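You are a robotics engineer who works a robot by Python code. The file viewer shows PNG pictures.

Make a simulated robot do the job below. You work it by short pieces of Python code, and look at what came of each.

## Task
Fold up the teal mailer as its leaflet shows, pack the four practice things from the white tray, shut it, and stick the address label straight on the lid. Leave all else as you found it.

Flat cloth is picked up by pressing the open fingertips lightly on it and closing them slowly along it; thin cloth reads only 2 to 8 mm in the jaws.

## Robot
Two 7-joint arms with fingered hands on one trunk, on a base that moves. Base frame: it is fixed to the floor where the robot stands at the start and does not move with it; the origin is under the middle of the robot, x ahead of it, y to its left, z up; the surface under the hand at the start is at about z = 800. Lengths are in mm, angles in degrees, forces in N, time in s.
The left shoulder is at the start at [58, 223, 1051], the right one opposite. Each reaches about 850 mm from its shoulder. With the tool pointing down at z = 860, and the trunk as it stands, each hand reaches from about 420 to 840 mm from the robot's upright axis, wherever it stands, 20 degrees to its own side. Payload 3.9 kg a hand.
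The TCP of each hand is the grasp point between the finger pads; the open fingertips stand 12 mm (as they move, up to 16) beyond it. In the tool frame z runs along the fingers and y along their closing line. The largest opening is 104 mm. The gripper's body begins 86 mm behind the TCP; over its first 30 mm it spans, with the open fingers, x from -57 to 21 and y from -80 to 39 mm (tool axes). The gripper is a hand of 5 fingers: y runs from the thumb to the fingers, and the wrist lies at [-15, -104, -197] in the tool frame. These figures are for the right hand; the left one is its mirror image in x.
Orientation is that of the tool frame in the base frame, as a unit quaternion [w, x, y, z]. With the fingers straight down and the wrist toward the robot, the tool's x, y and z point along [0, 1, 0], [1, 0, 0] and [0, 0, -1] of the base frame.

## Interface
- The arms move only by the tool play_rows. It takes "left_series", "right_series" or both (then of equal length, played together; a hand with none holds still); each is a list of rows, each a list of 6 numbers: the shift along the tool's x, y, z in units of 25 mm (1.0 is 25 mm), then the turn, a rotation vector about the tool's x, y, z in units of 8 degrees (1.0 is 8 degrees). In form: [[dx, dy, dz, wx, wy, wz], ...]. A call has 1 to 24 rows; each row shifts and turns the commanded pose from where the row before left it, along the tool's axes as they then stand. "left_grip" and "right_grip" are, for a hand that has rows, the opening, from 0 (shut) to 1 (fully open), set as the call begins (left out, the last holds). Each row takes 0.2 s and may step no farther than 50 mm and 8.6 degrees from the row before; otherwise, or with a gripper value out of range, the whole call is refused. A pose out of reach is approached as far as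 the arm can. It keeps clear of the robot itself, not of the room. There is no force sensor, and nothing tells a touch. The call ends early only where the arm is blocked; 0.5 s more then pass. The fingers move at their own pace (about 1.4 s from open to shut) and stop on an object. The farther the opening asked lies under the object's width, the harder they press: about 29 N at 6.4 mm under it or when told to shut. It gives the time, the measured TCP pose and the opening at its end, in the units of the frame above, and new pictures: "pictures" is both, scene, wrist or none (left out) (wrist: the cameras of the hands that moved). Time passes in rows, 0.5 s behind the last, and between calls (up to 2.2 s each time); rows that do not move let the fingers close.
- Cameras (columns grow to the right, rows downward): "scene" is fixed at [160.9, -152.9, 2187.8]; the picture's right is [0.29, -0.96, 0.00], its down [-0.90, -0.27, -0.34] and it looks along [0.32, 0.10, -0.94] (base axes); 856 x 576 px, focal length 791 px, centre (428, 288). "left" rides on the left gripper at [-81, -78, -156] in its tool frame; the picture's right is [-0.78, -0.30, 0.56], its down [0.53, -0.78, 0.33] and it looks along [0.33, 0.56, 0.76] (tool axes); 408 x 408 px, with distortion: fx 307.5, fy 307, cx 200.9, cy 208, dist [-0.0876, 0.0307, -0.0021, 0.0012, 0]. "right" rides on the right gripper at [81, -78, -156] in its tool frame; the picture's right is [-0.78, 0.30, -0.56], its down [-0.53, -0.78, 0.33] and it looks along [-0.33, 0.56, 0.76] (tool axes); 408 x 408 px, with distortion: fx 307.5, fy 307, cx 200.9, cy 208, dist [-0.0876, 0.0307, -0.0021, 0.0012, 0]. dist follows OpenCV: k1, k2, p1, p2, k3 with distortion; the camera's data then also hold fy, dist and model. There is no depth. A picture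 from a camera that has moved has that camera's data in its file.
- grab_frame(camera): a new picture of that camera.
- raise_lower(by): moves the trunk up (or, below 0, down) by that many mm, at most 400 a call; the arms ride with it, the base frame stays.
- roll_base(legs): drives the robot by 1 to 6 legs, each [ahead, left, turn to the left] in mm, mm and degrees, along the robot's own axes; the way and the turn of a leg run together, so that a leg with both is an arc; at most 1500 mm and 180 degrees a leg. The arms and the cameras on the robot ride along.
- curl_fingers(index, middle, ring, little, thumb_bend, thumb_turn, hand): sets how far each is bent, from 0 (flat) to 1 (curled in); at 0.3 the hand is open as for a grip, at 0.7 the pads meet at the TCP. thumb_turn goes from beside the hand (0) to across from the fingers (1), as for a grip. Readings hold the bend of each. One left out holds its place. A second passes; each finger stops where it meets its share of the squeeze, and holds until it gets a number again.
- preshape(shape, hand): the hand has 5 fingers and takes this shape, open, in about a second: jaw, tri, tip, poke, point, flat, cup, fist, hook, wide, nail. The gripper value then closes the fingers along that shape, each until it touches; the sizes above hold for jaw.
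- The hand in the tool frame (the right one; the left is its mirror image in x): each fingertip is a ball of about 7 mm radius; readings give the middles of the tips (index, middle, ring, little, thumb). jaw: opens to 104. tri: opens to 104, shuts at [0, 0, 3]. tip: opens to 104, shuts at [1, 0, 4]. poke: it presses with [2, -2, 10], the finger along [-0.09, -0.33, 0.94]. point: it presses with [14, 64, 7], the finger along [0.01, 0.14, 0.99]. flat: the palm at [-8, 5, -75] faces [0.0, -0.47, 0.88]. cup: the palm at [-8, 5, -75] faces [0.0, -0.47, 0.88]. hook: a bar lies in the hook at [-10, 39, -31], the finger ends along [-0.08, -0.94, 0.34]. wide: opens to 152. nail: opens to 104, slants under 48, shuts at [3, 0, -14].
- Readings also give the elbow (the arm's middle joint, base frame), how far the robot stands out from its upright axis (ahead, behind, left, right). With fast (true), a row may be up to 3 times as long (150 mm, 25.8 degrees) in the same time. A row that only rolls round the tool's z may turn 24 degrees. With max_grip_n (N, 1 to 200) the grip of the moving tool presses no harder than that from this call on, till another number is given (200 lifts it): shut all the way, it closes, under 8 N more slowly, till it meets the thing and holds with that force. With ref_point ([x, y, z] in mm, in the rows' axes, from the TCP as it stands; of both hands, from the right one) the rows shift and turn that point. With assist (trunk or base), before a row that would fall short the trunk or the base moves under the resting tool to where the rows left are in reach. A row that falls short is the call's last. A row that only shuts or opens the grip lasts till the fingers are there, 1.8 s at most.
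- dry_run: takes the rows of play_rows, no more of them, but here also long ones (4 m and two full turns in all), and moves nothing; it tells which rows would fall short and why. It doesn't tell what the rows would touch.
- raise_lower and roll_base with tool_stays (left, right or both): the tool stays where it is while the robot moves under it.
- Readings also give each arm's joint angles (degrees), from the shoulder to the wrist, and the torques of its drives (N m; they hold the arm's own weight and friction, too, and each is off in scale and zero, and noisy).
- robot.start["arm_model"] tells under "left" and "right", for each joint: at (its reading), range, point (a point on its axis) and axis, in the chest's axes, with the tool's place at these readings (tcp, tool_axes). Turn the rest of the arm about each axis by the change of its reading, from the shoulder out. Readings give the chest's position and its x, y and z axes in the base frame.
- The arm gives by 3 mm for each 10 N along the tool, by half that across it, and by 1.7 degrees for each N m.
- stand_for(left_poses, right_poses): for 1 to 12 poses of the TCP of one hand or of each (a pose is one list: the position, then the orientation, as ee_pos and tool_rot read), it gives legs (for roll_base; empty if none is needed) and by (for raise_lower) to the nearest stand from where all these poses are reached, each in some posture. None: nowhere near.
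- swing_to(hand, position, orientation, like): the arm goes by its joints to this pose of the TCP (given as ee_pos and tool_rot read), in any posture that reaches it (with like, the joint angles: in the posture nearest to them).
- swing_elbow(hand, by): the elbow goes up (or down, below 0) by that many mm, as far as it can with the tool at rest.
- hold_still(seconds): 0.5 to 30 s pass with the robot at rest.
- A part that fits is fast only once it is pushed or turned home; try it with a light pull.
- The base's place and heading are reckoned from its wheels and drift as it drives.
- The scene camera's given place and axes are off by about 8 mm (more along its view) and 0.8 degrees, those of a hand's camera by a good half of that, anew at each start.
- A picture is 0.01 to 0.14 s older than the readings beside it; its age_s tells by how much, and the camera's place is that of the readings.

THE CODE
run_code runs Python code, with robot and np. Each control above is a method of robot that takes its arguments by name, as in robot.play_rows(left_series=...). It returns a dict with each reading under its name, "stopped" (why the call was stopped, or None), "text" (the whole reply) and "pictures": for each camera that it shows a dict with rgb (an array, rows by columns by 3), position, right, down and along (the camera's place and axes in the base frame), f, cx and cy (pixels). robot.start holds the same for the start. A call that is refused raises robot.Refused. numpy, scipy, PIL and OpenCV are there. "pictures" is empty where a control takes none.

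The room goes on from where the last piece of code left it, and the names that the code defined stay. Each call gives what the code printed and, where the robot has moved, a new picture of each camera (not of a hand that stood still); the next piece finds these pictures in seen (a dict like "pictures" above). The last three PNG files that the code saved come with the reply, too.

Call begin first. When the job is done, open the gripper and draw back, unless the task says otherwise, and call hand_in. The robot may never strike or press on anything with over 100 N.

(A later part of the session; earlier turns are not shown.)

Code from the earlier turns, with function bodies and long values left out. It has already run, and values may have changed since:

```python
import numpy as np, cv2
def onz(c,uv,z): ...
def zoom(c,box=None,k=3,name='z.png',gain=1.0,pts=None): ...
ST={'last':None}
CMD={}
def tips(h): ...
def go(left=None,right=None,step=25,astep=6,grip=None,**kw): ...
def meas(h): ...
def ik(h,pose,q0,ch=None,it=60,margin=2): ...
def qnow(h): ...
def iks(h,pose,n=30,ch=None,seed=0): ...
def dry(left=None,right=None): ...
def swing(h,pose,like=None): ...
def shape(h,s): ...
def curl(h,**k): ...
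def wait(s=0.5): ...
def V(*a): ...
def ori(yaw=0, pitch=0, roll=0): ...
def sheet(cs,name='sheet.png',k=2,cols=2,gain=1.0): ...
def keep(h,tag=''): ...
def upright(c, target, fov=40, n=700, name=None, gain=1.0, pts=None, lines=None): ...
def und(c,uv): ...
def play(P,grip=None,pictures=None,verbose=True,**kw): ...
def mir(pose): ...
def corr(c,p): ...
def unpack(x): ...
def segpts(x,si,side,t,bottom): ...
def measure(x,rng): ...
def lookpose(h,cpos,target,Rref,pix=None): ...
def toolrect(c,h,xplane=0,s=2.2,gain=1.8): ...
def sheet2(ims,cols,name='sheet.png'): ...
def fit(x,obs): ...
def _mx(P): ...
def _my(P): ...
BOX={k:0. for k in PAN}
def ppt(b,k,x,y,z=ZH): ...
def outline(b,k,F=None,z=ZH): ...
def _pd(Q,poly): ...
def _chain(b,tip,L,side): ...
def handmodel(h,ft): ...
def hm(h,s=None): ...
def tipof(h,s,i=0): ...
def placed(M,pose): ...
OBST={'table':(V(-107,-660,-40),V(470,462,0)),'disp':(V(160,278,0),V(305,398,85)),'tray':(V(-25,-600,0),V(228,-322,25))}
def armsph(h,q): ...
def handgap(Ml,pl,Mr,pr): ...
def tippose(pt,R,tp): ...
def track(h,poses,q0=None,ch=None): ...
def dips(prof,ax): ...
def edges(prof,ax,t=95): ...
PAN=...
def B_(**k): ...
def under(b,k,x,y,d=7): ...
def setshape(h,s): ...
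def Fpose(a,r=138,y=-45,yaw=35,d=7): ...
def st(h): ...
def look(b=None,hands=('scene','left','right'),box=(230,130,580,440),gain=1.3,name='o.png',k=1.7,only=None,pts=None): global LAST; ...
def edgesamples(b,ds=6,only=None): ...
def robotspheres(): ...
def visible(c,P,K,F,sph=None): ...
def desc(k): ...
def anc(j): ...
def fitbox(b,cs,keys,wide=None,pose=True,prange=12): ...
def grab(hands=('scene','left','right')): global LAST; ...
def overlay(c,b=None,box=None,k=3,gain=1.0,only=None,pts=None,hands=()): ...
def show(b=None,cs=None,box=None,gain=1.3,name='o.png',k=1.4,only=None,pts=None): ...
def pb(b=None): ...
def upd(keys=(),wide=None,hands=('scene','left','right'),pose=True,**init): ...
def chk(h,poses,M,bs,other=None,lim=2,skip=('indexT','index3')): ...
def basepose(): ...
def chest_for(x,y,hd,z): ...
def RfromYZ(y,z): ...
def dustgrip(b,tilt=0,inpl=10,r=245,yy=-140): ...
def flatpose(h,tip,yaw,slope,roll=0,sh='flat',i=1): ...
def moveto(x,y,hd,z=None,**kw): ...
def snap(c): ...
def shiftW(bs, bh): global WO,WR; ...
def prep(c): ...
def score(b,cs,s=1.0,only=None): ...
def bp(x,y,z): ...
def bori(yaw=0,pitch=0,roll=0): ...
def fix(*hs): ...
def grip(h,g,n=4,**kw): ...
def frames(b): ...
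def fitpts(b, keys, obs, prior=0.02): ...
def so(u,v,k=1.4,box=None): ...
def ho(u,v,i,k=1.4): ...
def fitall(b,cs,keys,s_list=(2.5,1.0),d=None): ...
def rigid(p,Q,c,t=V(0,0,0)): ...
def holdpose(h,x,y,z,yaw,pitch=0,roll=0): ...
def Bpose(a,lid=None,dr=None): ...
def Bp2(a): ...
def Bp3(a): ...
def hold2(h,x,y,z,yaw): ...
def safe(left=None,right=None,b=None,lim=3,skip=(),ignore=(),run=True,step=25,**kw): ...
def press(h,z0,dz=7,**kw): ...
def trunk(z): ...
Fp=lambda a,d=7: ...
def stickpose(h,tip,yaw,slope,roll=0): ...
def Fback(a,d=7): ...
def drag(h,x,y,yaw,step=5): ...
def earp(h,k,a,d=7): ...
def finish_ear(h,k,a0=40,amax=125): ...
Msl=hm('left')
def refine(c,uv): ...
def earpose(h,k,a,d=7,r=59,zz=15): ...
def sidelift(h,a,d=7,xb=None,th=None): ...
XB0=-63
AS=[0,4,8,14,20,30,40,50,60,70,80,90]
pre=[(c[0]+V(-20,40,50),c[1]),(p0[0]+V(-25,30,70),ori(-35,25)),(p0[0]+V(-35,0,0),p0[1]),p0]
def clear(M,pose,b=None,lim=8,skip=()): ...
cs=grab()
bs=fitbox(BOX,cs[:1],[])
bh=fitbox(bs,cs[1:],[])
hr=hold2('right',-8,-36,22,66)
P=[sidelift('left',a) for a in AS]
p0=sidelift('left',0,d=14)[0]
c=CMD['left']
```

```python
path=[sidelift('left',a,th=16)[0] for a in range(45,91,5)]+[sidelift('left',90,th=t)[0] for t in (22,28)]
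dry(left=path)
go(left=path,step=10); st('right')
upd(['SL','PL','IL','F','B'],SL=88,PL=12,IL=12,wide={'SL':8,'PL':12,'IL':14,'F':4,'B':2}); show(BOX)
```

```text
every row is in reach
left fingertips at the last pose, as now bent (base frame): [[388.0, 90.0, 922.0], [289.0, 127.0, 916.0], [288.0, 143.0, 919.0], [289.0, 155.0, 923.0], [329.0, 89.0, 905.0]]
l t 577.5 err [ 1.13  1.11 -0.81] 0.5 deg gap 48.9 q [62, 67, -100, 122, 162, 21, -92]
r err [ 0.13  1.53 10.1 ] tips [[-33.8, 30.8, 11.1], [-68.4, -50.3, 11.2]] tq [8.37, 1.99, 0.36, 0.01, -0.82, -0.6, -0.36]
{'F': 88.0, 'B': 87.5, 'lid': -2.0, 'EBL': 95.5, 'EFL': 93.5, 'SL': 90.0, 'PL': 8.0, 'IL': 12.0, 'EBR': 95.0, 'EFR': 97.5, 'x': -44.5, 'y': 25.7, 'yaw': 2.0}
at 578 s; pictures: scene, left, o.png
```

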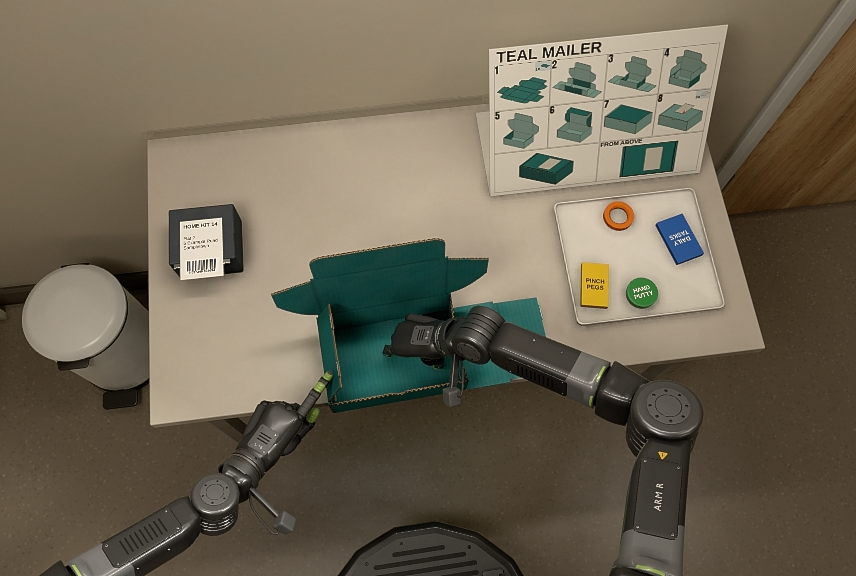

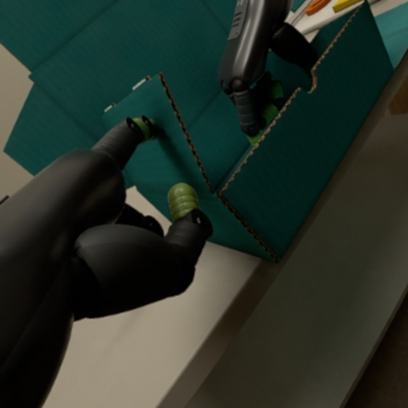

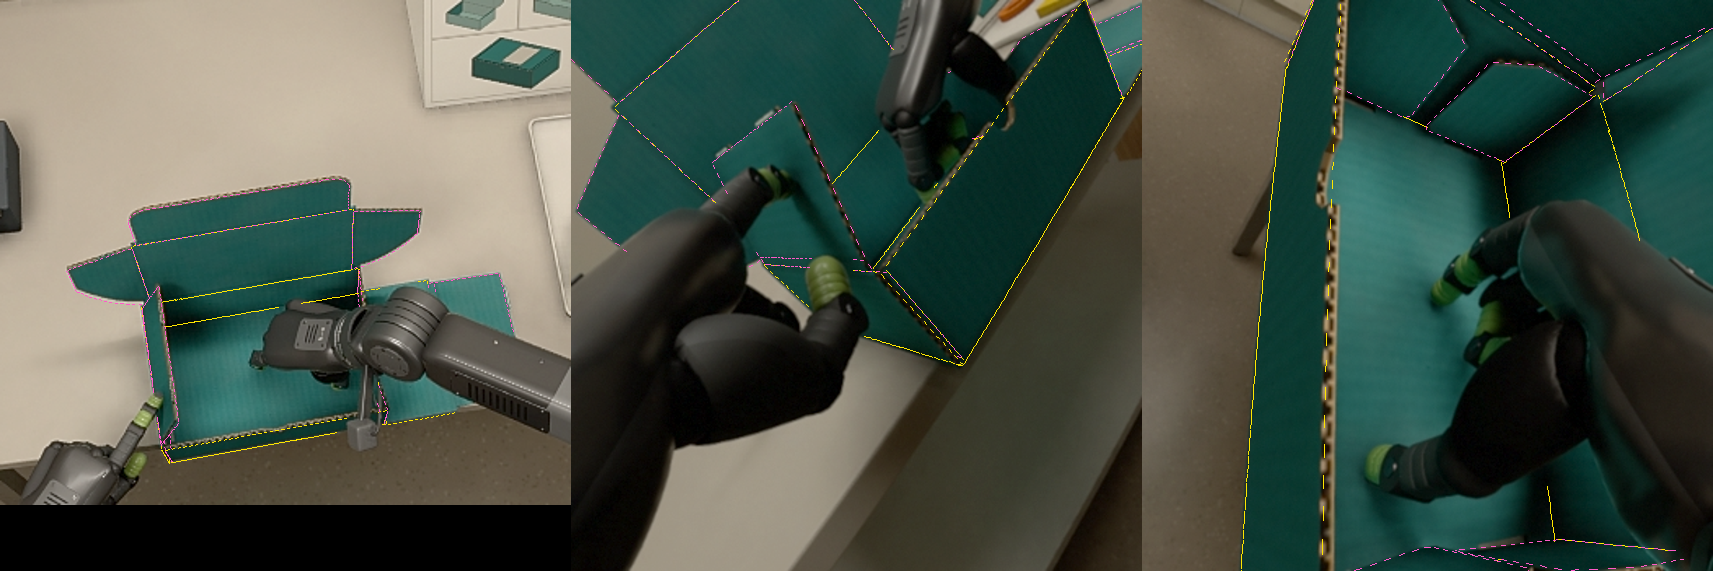

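```python
go(left=[sidelift('left',a,th=t,d=9)[0] for a,t in ((90,12),(80,8),(70,4),(60,0),(50,0))],step=14)
c=CMD['left']; go(left=[(c[0]+V(-40,30,0),c[1]),(V(-130,380,150),ori(-60,30))],step=25)
setshape('left','jaw'); grip('left',1.0,n=3)
upd(['SL','PL','IL'],SL=60,PL=0,IL=0,wide={'SL':16,'PL':8,'IL':8}); show(BOX)
JO=np.array([[6,59,3],[-11,59,4],[-28,60,0],[-43,57,-19],[0,-60,2.]]); JS=np.array([[6,7,4],[-11,7,4],[-27,8,0],[-42,10,-12],[0,-8,3.]])
def jawtips(gap): return JS+(JO-JS)*gap/104
def rollpose(h,S_,th,pitch,gap,r=58,d=7):
    S='L' if h=='left' else 'R'; sg=1 if S=='L' else -1
    b=B_(**{'S'+S:S_,'P'+S:th/2,'I'+S:th/2}); ft=jawtips(gap); t=ft[1]*V(-sg,1,1)
    return tippose(under(b,'I'+S,-2,sg*(206.5+r),d),bori(-90*sg,pitch),t),b,hm(h,ft)
def thumbd(h,p,b,M):
    S='L' if h=='left' else 'R'; c=clear(M,p,b,lim=200); return min((v,k) for k,v in c.items() if 'thumb' in k and k.split(':')[0] in('S'+S,'P'+S))
def rollplan(h):
    out=[]
    for th in range(90,181,10):
        pit=np.interp(th,[90,120,150,180],[28,16,6,0]); r=np.interp(th,[90,150,180],[60,58,54])
        for gap in np.arange(104,0,-1.):
            p,b,M=rollpose(h,90,th,pit,gap,r)
            if thumbd(h,p,b,M)[0]<0: break
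        out.append((th,pit,gap,p,b,M)); print(th,pit,gap,p[0],clear(M,p,b,lim=3,skip=('indexT','middleT','ringT')),handgap(M,p,hm('right' if h=='left' else 'left'),meas('right' if h=='left' else 'left'))[0])
    return out
RP=rollplan('left')
```

```text
l t 580.7 err [0.4  0.27 0.15] 0.6 deg gap 53.2 q [35, 71, -87, 114, 114, 36, -51]
l t 583.1 err [ 0.7 -0.4 -2. ] 0.5 deg gap 50.9 q [63, 83, -83, 92, -17, 48, 82]
l t 585.7 err [ 1.75 -1.   -0.2 ] 0.3 deg gap 102.1 q [63, 83, -83, 92, -16, 48, 82]
{'F': 88.0, 'B': 87.5, 'lid': -2.0, 'EBL': 95.5, 'EFL': 93.5, 'SL': 60.0, 'PL': 1.5, 'EBR': 95.0, 'EFR': 97.5, 'x': -44.5, 'y': 26.0, 'yaw': 1.7}
90 28.0 68.0 [-60.33 119.28  77.97] {'SL:thumbT': -0.5} 41.6
100 24.0 66.0 [-60.31 118.71  70.12] {'SL:thumbT': -0.6} 37.2
110 20.0 63.0 [-60.33 119.28  62.51] {'SL:thumbT': -0.2} 33.4
120 16.0 58.0 [-60.36 120.42  55.48] {'SL:thumbT': -0.5} 30.9
130 12.666666666666668 52.0 [-60.42 122.43  48.61] {'SL:thumbT': -0.7} 30.7
140 9.333333333333334 45.0 [-60.51 125.27  42.5 ] {'SL:thumbT': -0.8} 33.1
150 6.0 37.0 [-60.62 128.75  37.3 ] {'SL:thumb3': 3.0, 'SL:thumbT': -1.0} 35.3
160 4.0 28.0 [-60.75 133.05  33.53] {'SL:thumbT': -1.0} 38.7
170 2.0 19.0 [-60.89 137.76  31.13] {'SL:thumbT': -0.6} 43.6
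180 0.0 10.0 [-61.04 142.58  30.1 ] {'EBL:littleT': 1.9, 'SL:thumbT': -0.2, 'IL:littleT': 2.5} 50.0
at 586 s; pictures: scene, left, o.png
```

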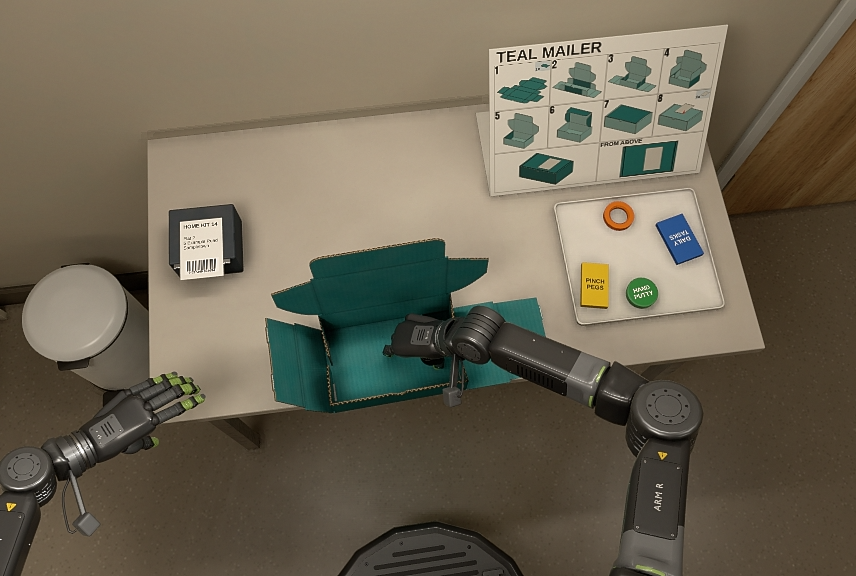

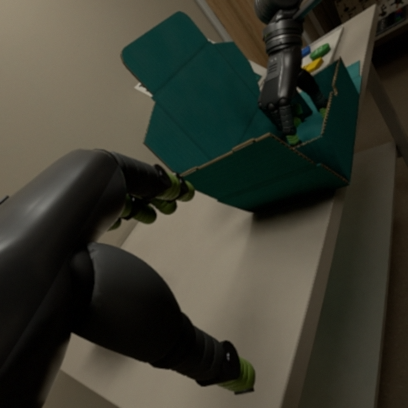

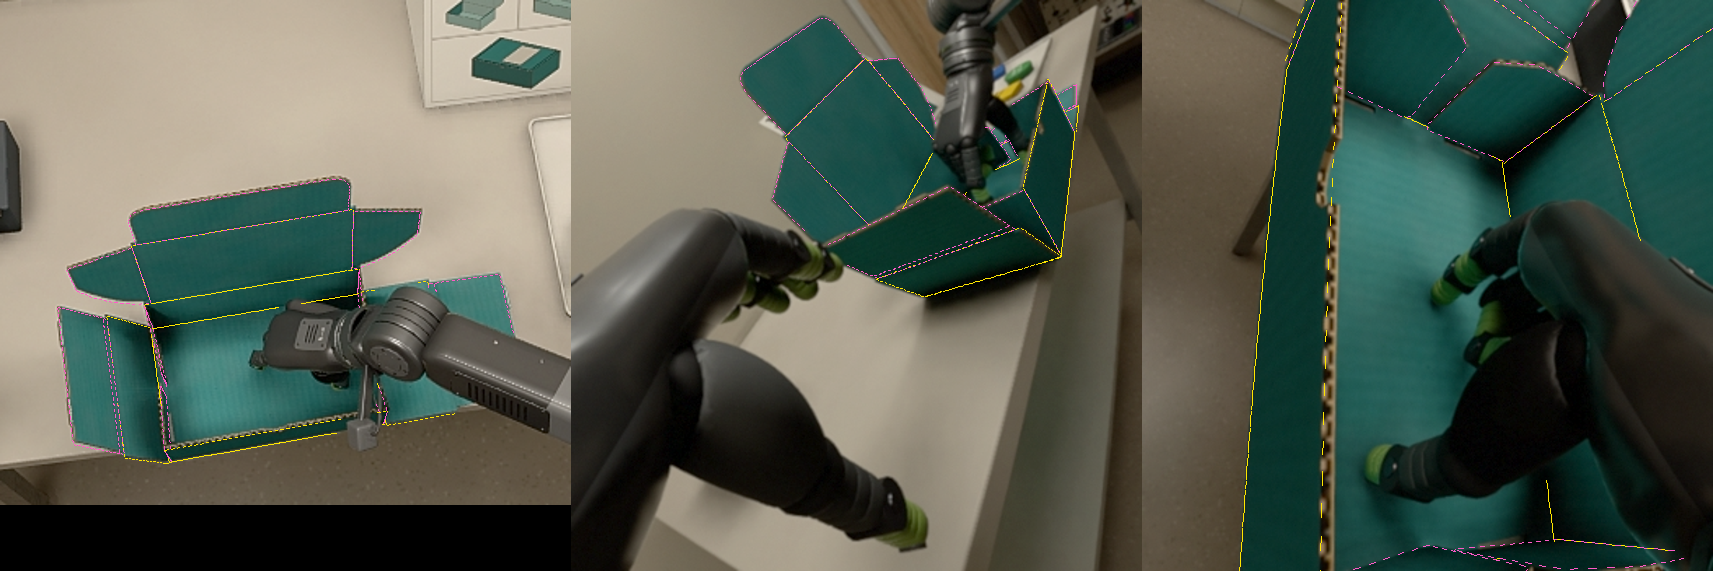

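```python
def approach(h):
    out=[]
    for S_,th,pit,d in ((60,0,48,22),(60,0,48,8),(68,8,47,7),(76,14,46,7),(84,16,45,7),(90,20,44,7),(90,35,41,7),(90,50,38,7),(90,65,34,7),(90,78,31,7)):
        p,b,M=rollpose(h,S_,th,pit,68,58,d); out.append((p,b,M))
        o='right' if h=='left' else 'left'; print(S_,th,p[0],clear(M,p,b,lim=3,skip=('indexT','middleT','ringT')),handgap(M,p,hm(o),meas(o))[0])
    return out
AP=approach('left')
allp=[a[0] for a in AP]+[r[3] for r in RP]
r=dry(left=allp); print(track('left',allp))
```

```text
60 0 [-64.87 268.88  86.49] {} 196.4
60 0 [-64.5  256.76  93.49] {'IL:index2': -1.1, 'IL:index3': -1.1, 'IL:middle2': -6.5, 'IL:middle3': -6.5, 'IL:ring2': -4.9, 'IL:ring3': -4.9} 187.2
68 8 [-63.72 231.07 108.19] {'IL:index2': 2.2, 'IL:index3': 1.1, 'IL:middle2': -3.2, 'IL:middle3': -3.2, 'IL:ring2': -0.7, 'IL:ring3': -0.7} 167.7
76 14 [-62.96 206.   116.2 ] {'IL:index3': 2.6, 'IL:middle2': 0.6, 'IL:middle3': 0.2, 'IL:ring3': 2.7} 145.2
84 16 [-62.3  184.34 119.3 ] {'IL:middle3': 1.3} 125.3
90 20 [-61.73 165.44 119.  ] {'IL:middle3': 2.3} 107.1
90 35 [-61.3  151.37 115.47] {} 91.0
90 50 [-60.93 139.04 108.33] {} 75.0
90 65 [-60.64 129.67  98.78] {} 60.4
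90 78 [-60.47 123.99  88.38] {} 50.6
every row is in reach
left fingertips at the last pose, as now bent (base frame): [[432.0, 50.0, 826.0], [447.0, 57.0, 825.0], [462.0, 64.0, 829.0], [475.0, 73.0, 848.0], [384.0, 157.0, 827.0]]
[([61, 43, -84, 42, -8, 87, 64], 0.1), ([61, 44, -84, 46, -8, 84, 65], 0.0), ([63, 46, -84, 54, -9, 78, 67], 0.0), ([64, 46, -85, 60, -10, 72, 69], 0.0), ([65, 45, -85, 63, -11, 68, 70], 0.0), ([65, 45, -86, 65, -12, 65, 72], 0.0), ([67, 44, -88, 68, -14, 61, 74], 0.0), ([68, 43, -90, 69, -16, 57, 76], 0.0), ([70, 42, -92, 71, -19, 54, 78], 0.0), ([71, 41, -94, 71, -21, 52, 80], 0.0), ([72, 40, -96, 71, -24, 50, 82], 0.0), ([75, 39, -99, 72, -26, 48, 85], 0.0), ([77, 38, -102, 73, -29, 46, 89], 0.0), ([79, 37, -105, 73, -32, 44, 92], 0.0), ([81, 36, -108, 73, -34, 43, 95], 0.0), ([83, 34, -111, 74, -36, 42, 98], 0.0), ([84, 33, -114, 74, -39, 41, 101], 0.0), ([85, 33, -115, 74, -40, 41, 102], 0.3), ([86, 32, -117, 74, -41, 41, 104], 0.3), ([88, 32, -119, 74, -42, 41, 106], 0.0)]
at 586 s; pictures: scene
```

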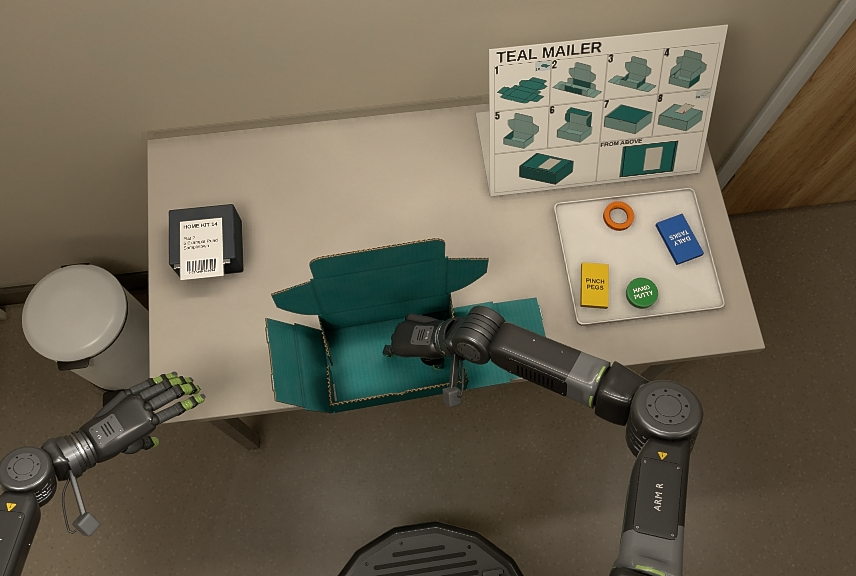

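```python
grip('left',68/104,n=2)
p0=AP[0][0]; safe(left=[(p0[0]+V(-20,50,10),p0[1]),p0],step=20,lim=1); fix('left')
go(left=[a[0] for a in AP[1:6]],step=8); st('right')
go(left=[a[0] for a in AP[6:]],step=6); st('right'); print(ST['last']['left_fingertips'])
upd(['SL','PL','IL'],SL=90,PL=38,IL=38,wide={'SL':4,'PL':24,'IL':24}); show(BOX)
```

```text
l t 586.9 err [ 1.7  -1.09 -0.2 ] 0.3 deg gap 63.9 q [63, 83, -83, 92, -16, 48, 82]
l t 589.2 err [ 1.07  0.43 -3.39] 0.4 deg gap 67.8 q [60, 43, -83, 42, -9, 88, 64]
l t 594.2 err [-0.57  1.11  3.1 ] 0.4 deg gap 67.5 q [65, 45, -84, 67, -13, 64, 73]
r err [ 0.62  1.63 10.  ] tips [[-33.3, 30.9, 11.0], [-68.0, -50.2, 11.0]] tq [7.89, 2.39, 0.61, 0.07, -0.92, -0.54, -0.46]
l t 596.9 err [-1.82  0.86  3.42] 0.3 deg gap 68.3 q [72, 42, -94, 73, -22, 51, 81]
r err [ 0.62  1.63 10.  ] tips [[-33.2, 31.9, 11.7], [-68.0, -50.2, 11.0]] tq [7.59, 2.06, 0.45, -0.04, -0.98, -0.56, -0.35]
[[-5.8, 41.2, 3.8], [10.4, 41.0, 4.1], [26.7, 40.8, -0.9], [41.9, 42.6, -13.7], [-0.1, -41.2, 3.0]]
{'F': 88.0, 'B': 87.5, 'lid': -2.0, 'EBL': 95.5, 'EFL': 93.5, 'SL': 89.5, 'PL': 38.5, 'IL': 38.0, 'EBR': 95.0, 'EFR': 97.5, 'x': -43.4, 'y': 27.7, 'yaw': 1.6}
at 597 s; pictures: scene, left, o.png
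```

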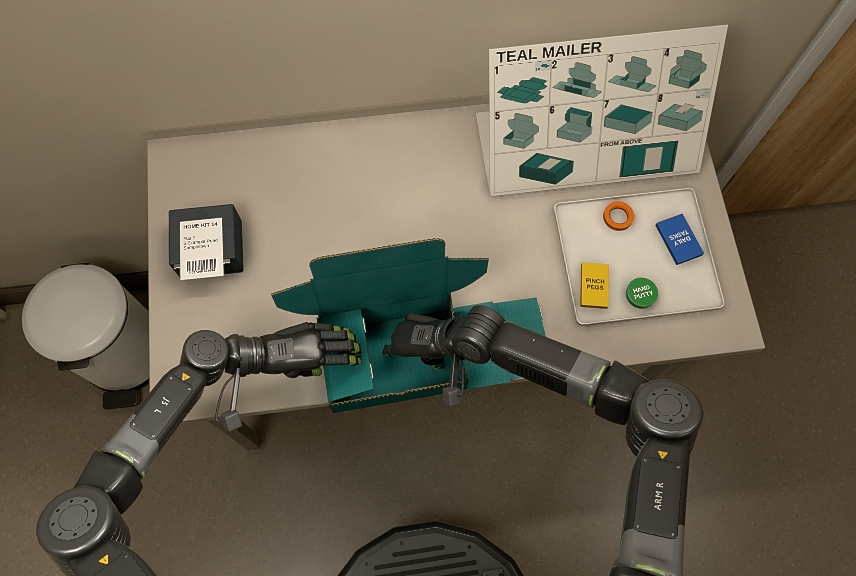

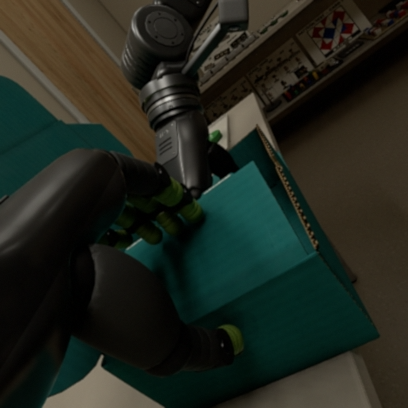

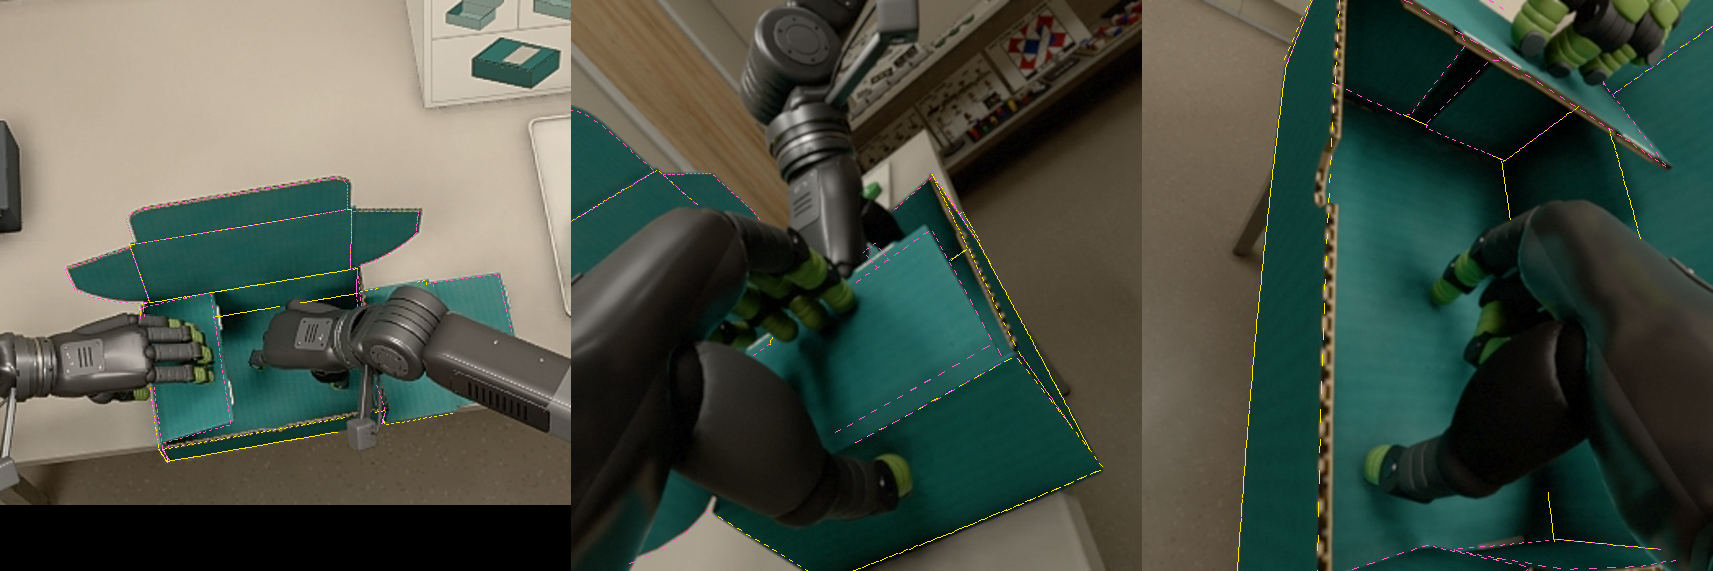

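```python
def rollstep(h,items):
    for th,pit,gap,p,b,M in items:
        go(**{h:p},step=5,grip={h:gap/104} if th>=110 else None)
rollstep('left',RP[:6]); st('right'); print(ST['last']['left_fingertips'])
upd(['SL','PL','IL'],SL=90,PL=70,IL=70,wide={'SL':4,'PL':16,'IL':16}); show(BOX)
```

```text
l t 597.9 err [-1.86  1.11  3.23] 0.4 deg gap 68.6 q [73, 41, -96, 73, -24, 49, 83]
l t 598.8 err [-1.82 -0.78  3.08] 0.3 deg gap 68.5 q [75, 40, -99, 74, -27, 47, 86]
l t 599.8 err [-1.05  4.93  3.09] 0.5 deg gap 51.1 q [77, 39, -102, 75, -30, 45, 90]
l t 600.7 err [-0.2  -0.8   3.82] 0.3 deg gap 56.9 q [80, 38, -106, 75, -33, 44, 93]
l t 601.7 err [-0.65  0.08  3.49] 0.3 deg gap 49.6 q [82, 36, -108, 75, -35, 43, 96]
l t 602.6 err [-0.78  0.77  4.8 ] 0.2 deg gap 44.8 q [83, 35, -111, 76, -37, 41, 99]
r err [ 1.93  1.13 10.  ] tips [[-31.9, 30.8, 10.9], [-66.7, -50.7, 11.1]] tq [7.77, 2.51, 0.29, -0.08, -0.89, -0.56, -0.47]
[[-6.2, 29.4, 4.2], [11.3, 31.2, 3.8], [28.3, 26.6, -0.1], [42.5, 28.4, -11.2], [0.5, -27.4, 2.2]]
{'F': 88.0, 'B': 87.5, 'lid': -2.0, 'EBL': 95.5, 'EFL': 93.5, 'SL': 90.0, 'PL': 56.5, 'IL': 69.0, 'EBR': 95.0, 'EFR': 97.5, 'x': -43.2, 'y': 27.5, 'yaw': 1.6}
at 603 s; pictures: scene, left, o.png
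```

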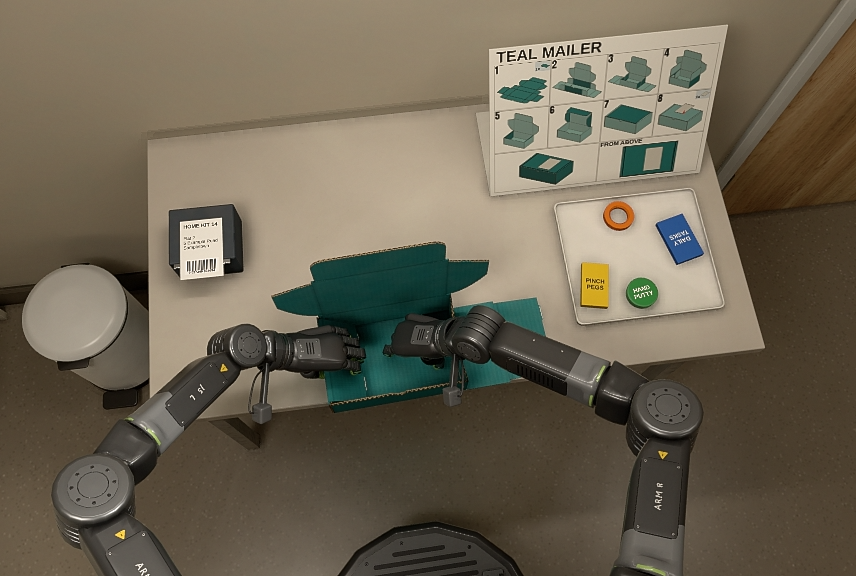

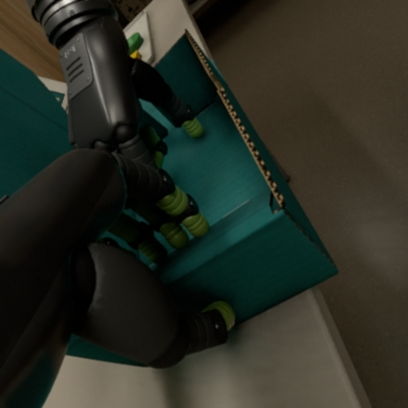

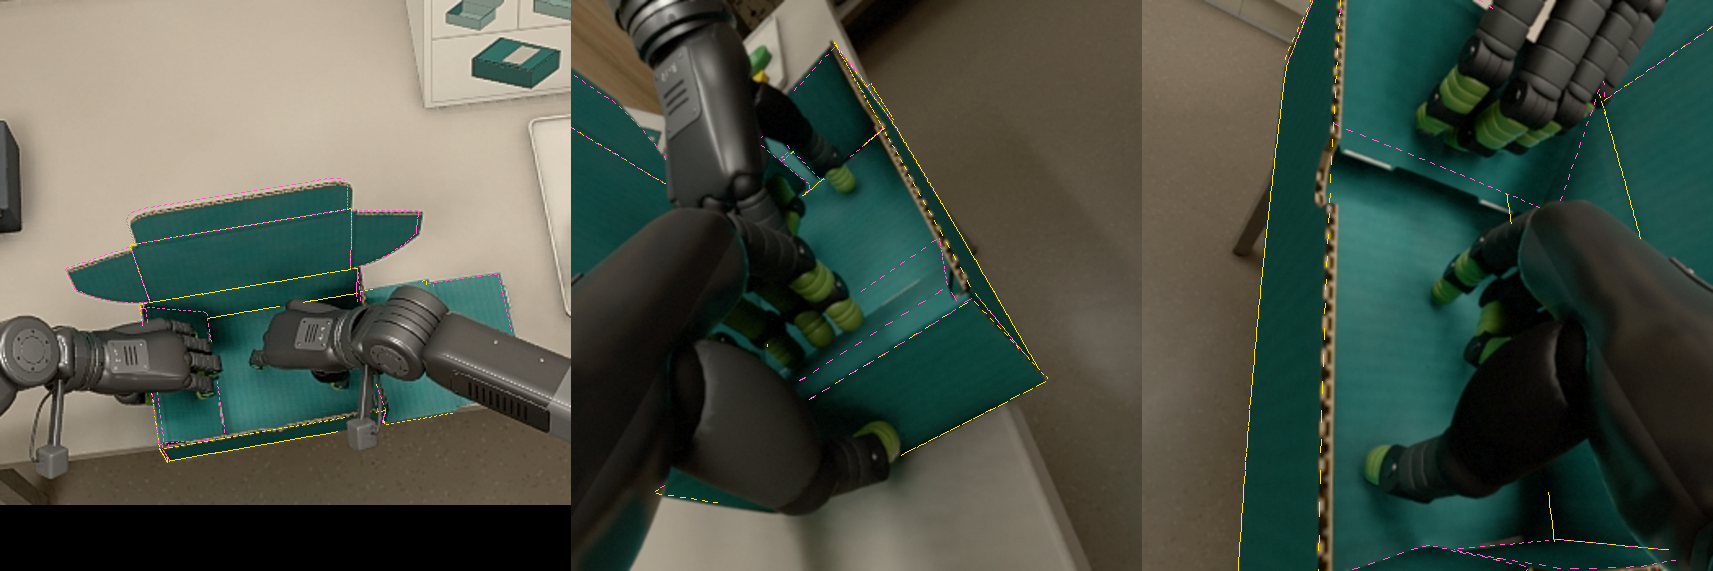

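```python
rollstep('left',RP[6:9]); st('right'); print(ST['last']['left_fingertips'])
BOX.update(PL=85,IL=85); grab()
sheet2([overlay(LAST['right'],None,(100,0,330,200),4,gain=2.0),overlay(LAST['right'],BOX,(100,0,330,200),4,gain=2.0)],2)
```

```text
l t 603.8 err [-0.83  4.    5.3 ] 0.4 deg gap 33.6 q [85, 34, -114, 76, -40, 41, 102]
l t 604.8 err [0.08 2.98 4.27] 0.5 deg gap 27.8 q [86, 34, -116, 76, -41, 41, 104]
l t 605.6 err [-0.97 -0.5   7.27] 0.5 deg gap 23.4 q [87, 33, -117, 76, -42, 40, 105]
r err [ 1.71  0.67 10.  ] tips [[-32.0, 30.3, 10.9], [-67.0, -51.1, 11.1]] tq [8.63, 2.7, 0.41, -0.3, -0.86, -0.79, -0.28]
[[-5.4, 17.9, 3.6], [11.7, 17.7, 3.5], [27.4, 18.4, 0.0], [42.8, 17.2, -12.3], [-0.3, -16.0, 1.2]]
at 606 s; pictures: scene, left, sheet.png
```

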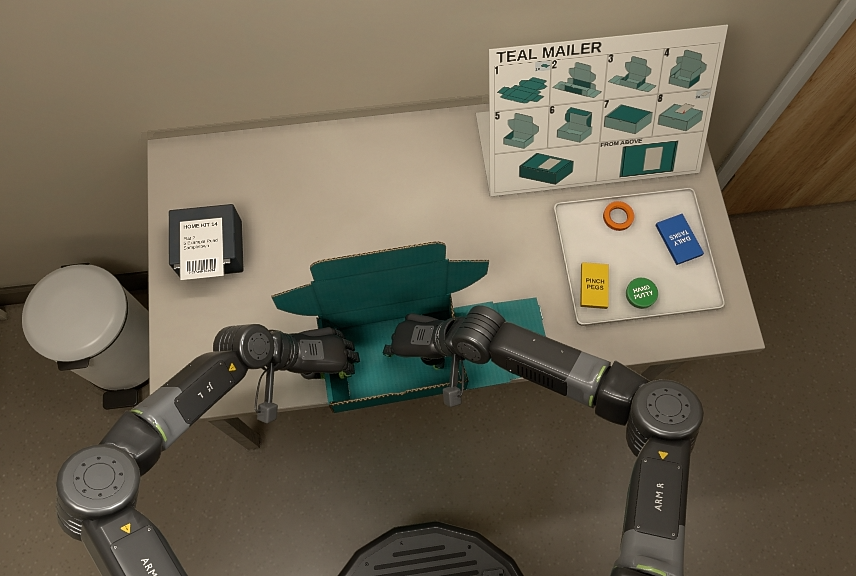

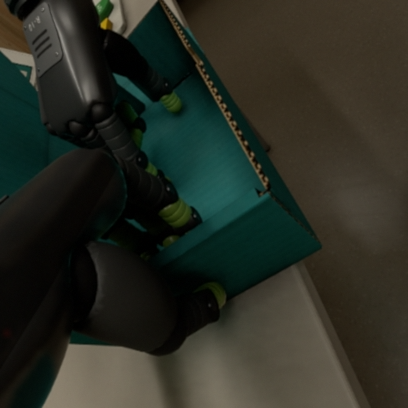

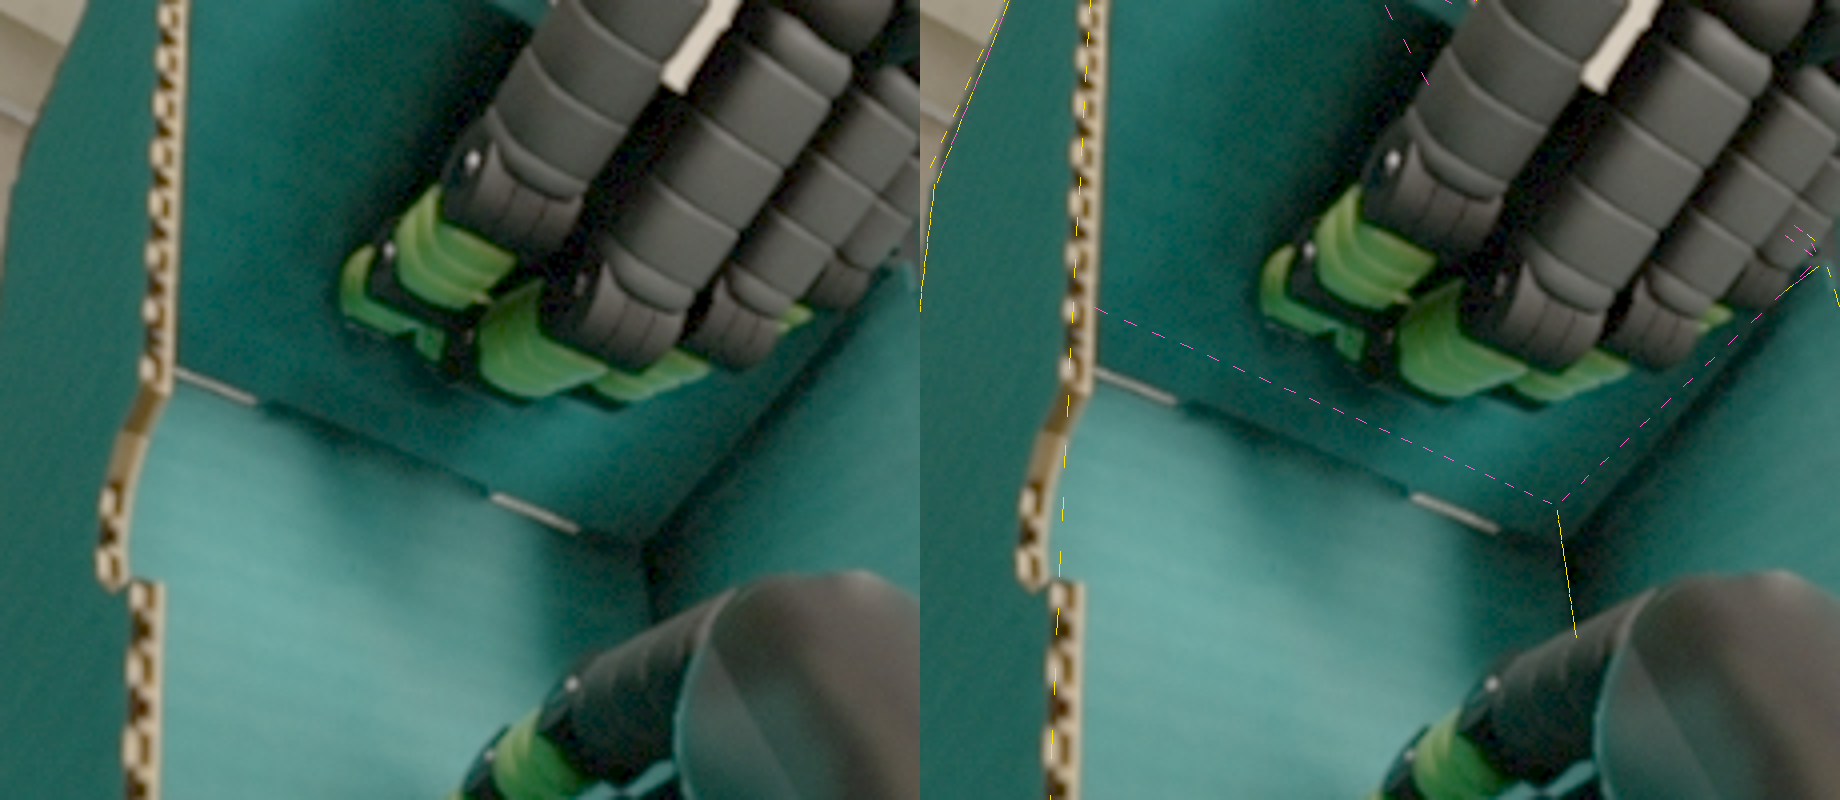

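```python
p=RP[8][3]; go(left=(p[0]+V(0,0,7),p[1]),step=4)
p=RP[9][3]; go(left=[(p[0]+V(0,-2,8),p[1]),(p[0]+V(0,0,8),p[1])],step=2,grip={'left':10/104},max_grip_n=29); print(ST['last']['left_fingertips'])
grip('left',0,n=3); print(ST['last']['left_fingertips']); st('right')
BOX.update(PL=90,IL=90); grab()
sheet2([overlay(LAST['right'],None,(100,0,330,200),4,gain=2.0),overlay(LAST['right'],BOX,(100,0,330,200),4,gain=2.0)],2)
```

```text
l t 607.3 err [-1.12  0.12  2.17] 0.2 deg gap 20.6 q [88, 33, -117, 77, -42, 40, 106]
l t 608.3 err [-1.63 -3.28  3.8 ] 0.5 deg gap 17.1 q [89, 33, -118, 77, -43, 40, 107]
[[-5.0, 16.4, 3.9], [9.6, 17.9, 2.9], [26.8, 17.7, -0.3], [43.3, 14.5, -12.1], [0.0, -12.7, 1.8]]
l t 609.1 err [-1.72 -3.24  3.8 ] 0.4 deg gap 16.9 q [89, 33, -118, 77, -43, 41, 107]
[[-5.0, 16.4, 3.9], [9.6, 17.9, 2.9], [26.8, 17.7, -0.3], [43.3, 14.5, -12.1], [0.0, -12.7, 1.8]]
r err [ 2.16  0.68 10.  ] tips [[-31.8, 30.4, 10.8], [-66.3, -51.2, 11.2]] tq [7.55, 3.14, 0.01, -0.46, -1.24, -0.69, -0.35]
at 609 s; pictures: scene, left, sheet.png
```

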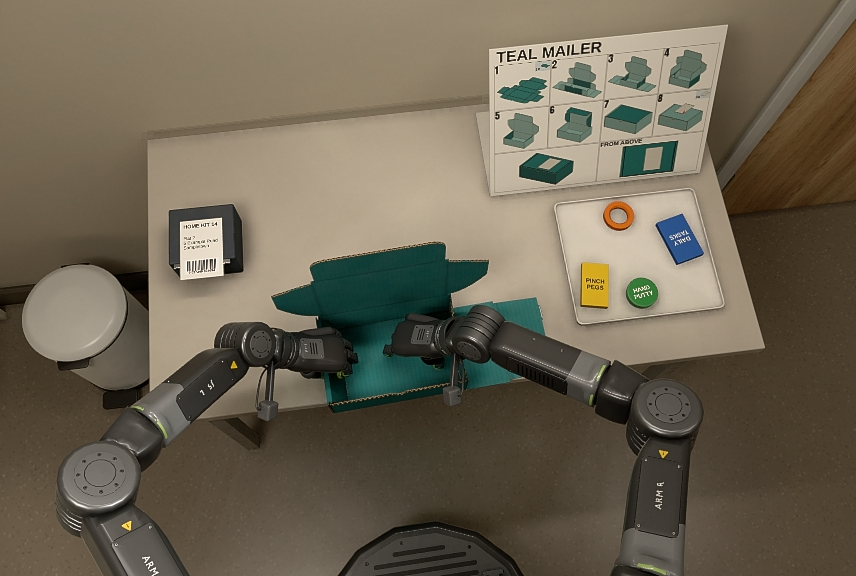

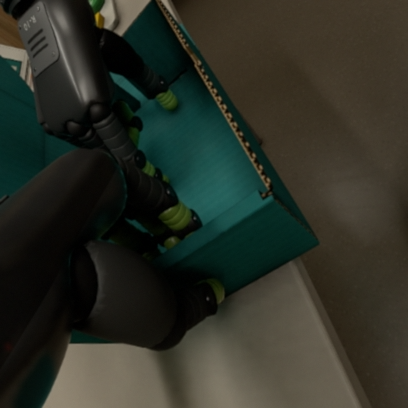

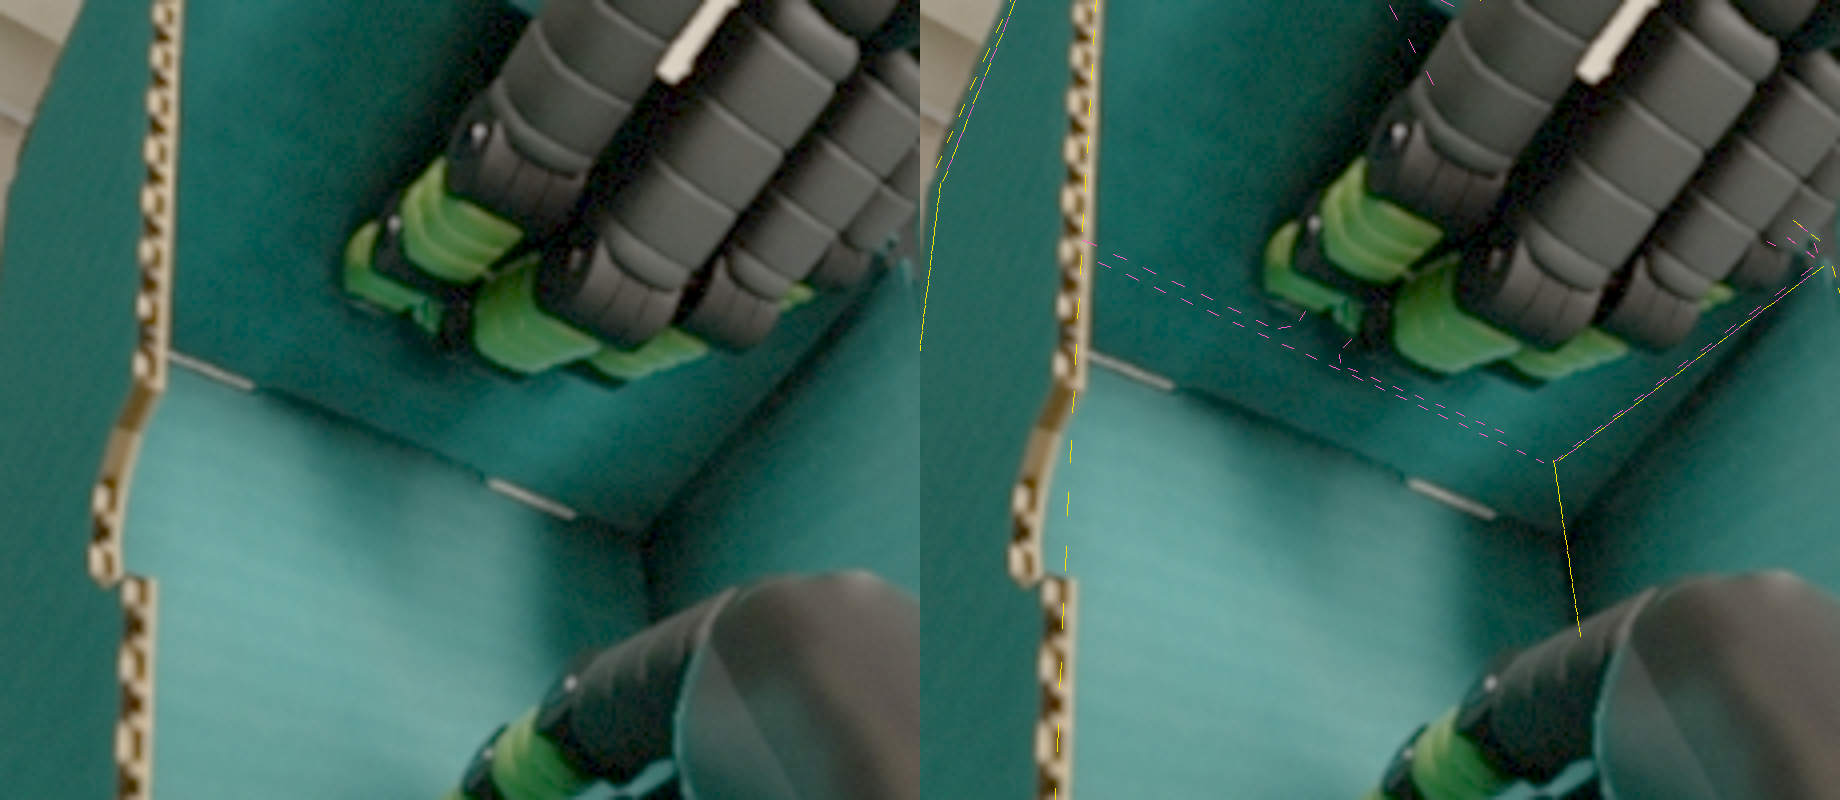

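```python
def tobox(P): t,R=frames(BOX)['base']; return (np.array(P)-t)@R
c=LAST['right']
for u,v in ((170,355),(253,388),(490,483),(573,517),(648,535)): print(tobox(onz(c,(100+u/4-.5,v/4-.5),3.5)))
print(tobox(tips('left')))
sheet2([overlay(LAST['left'],None,(150,130,340,320),4.5,gain=2.0),overlay(LAST['left'],BOX,(150,130,340,320),4.5,gain=2.0)],2)
print(ST['last']['left_joint torques'],ST['last']['left_bend'])
```

```text
[-46.83  90.3    3.5 ]
[-29.59  90.34   3.5 ]
[27.75 90.67  3.5 ]
[51.47 90.76  3.5 ]
[75.7  94.83  3.5 ]
[[-21.36  95.89  38.1 ]
 [ -6.76  94.37  39.09]
 [ 10.45  94.57  42.27]
 [ 26.97  97.82  54.02]
 [-16.32 124.99  40.03]]
[18.12, 3.94, 5.05, -3.14, -0.2, 0.34, -0.06] [0.62, 0.63, 0.63, 0.67, 0.64, 1.0]
at 609 s; pictures: sheet.png
```

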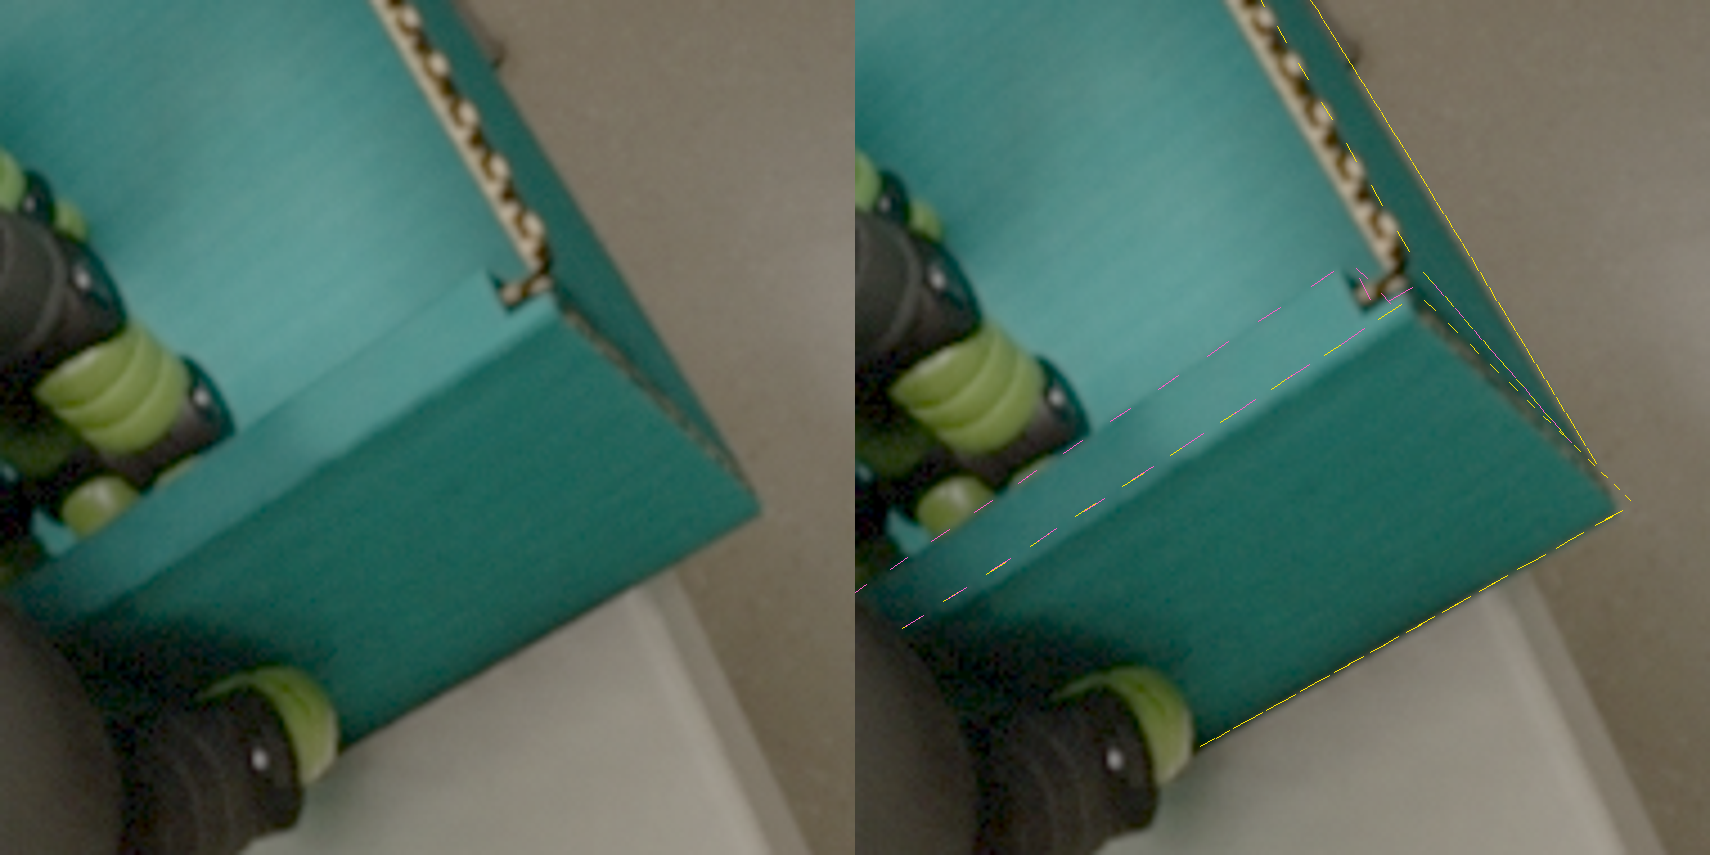

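```python
BOX.update(PL=90,IL=72,y=26.5)
def lowp(h,yc,z,pitch=0): sg=1 if h=='left' else -1; return (bp(-13,sg*yc,z),bori(-90*sg,pitch))
print(clear(hm('left',jawtips(34)),lowp('left',106,17),BOX,lim=4),tobox(meas('left')[0]))
go(left=lowp('left',109,38),grip={'left':32/104},step=3); grip('left',32/104,n=2); fix('left')
go(left=[lowp('left',107,28),lowp('left',106,18)],grip={'left':36/104},step=4); print(tobox(tips('left')))
def tabs(h='right',box=(100,0,330,200),name='z.png'):
    c=snap(h); LAST[h]=dict(LAST[h],**c); zoom(c,box,4,name,gain=2.0); return c
tabs()
go(left=[lowp('left',109,18.5,1),lowp('left',112,19,2),lowp('left',115,19.5,3)]+[lowp('left',116,20,4)]*3,grip={'left':0},step=5,max_grip_n=200); print(tobox(tips('left'))); st('right')
c=tabs(name='z2.png')
```

```text
{'base:indexT': 3.3, 'base:middleT': 3.0, 'SL:thumbT': 0.8, 'IL:indexT': 0.8, 'IL:middleT': 0.7, 'IL:ringT': 2.9} [-16.3  113.35  41.9 ]
l t 611.0 err [-0.84  0.6   1.8 ] 0.1 deg gap 34.5 q [89, 32, -119, 76, -43, 40, 108]
l t 611.8 err [-0.84  0.82  1.8 ] 0.1 deg gap 33.9 q [89, 32, -119, 76, -43, 40, 108]
l t 613.9 err [ 0.2  -0.58  1.4 ] 0.1 deg gap 35.8 q [86, 30, -118, 74, -43, 40, 106]
[[-19.49  80.21  14.7 ]
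 [ -2.09  80.22  16.33]
 [ 14.51  80.33  18.46]
 [ 30.58  77.95  32.1 ]
 [-13.13 132.21  16.19]]
l t 616.3 err [-0.52  4.16 -1.  ] 0.5 deg gap 15.8 q [84, 34, -115, 73, -41, 41, 101]
[[-19.87 105.9   17.02]
 [ -2.56 104.9   17.7 ]
 [ 13.96 104.26  20.97]
 [ 28.91 105.41  32.16]
 [-14.42 124.57  18.83]]
r err [ 1.71  0.9  10.3 ] tips [[-33.3, 30.3, 10.9], [-67.3, -53.1, 11.6]] tq [7.45, 1.77, 0.51, 0.78, -0.71, -0.42, -0.32]
at 616 s; pictures: scene, left, z.png, z2.png
```

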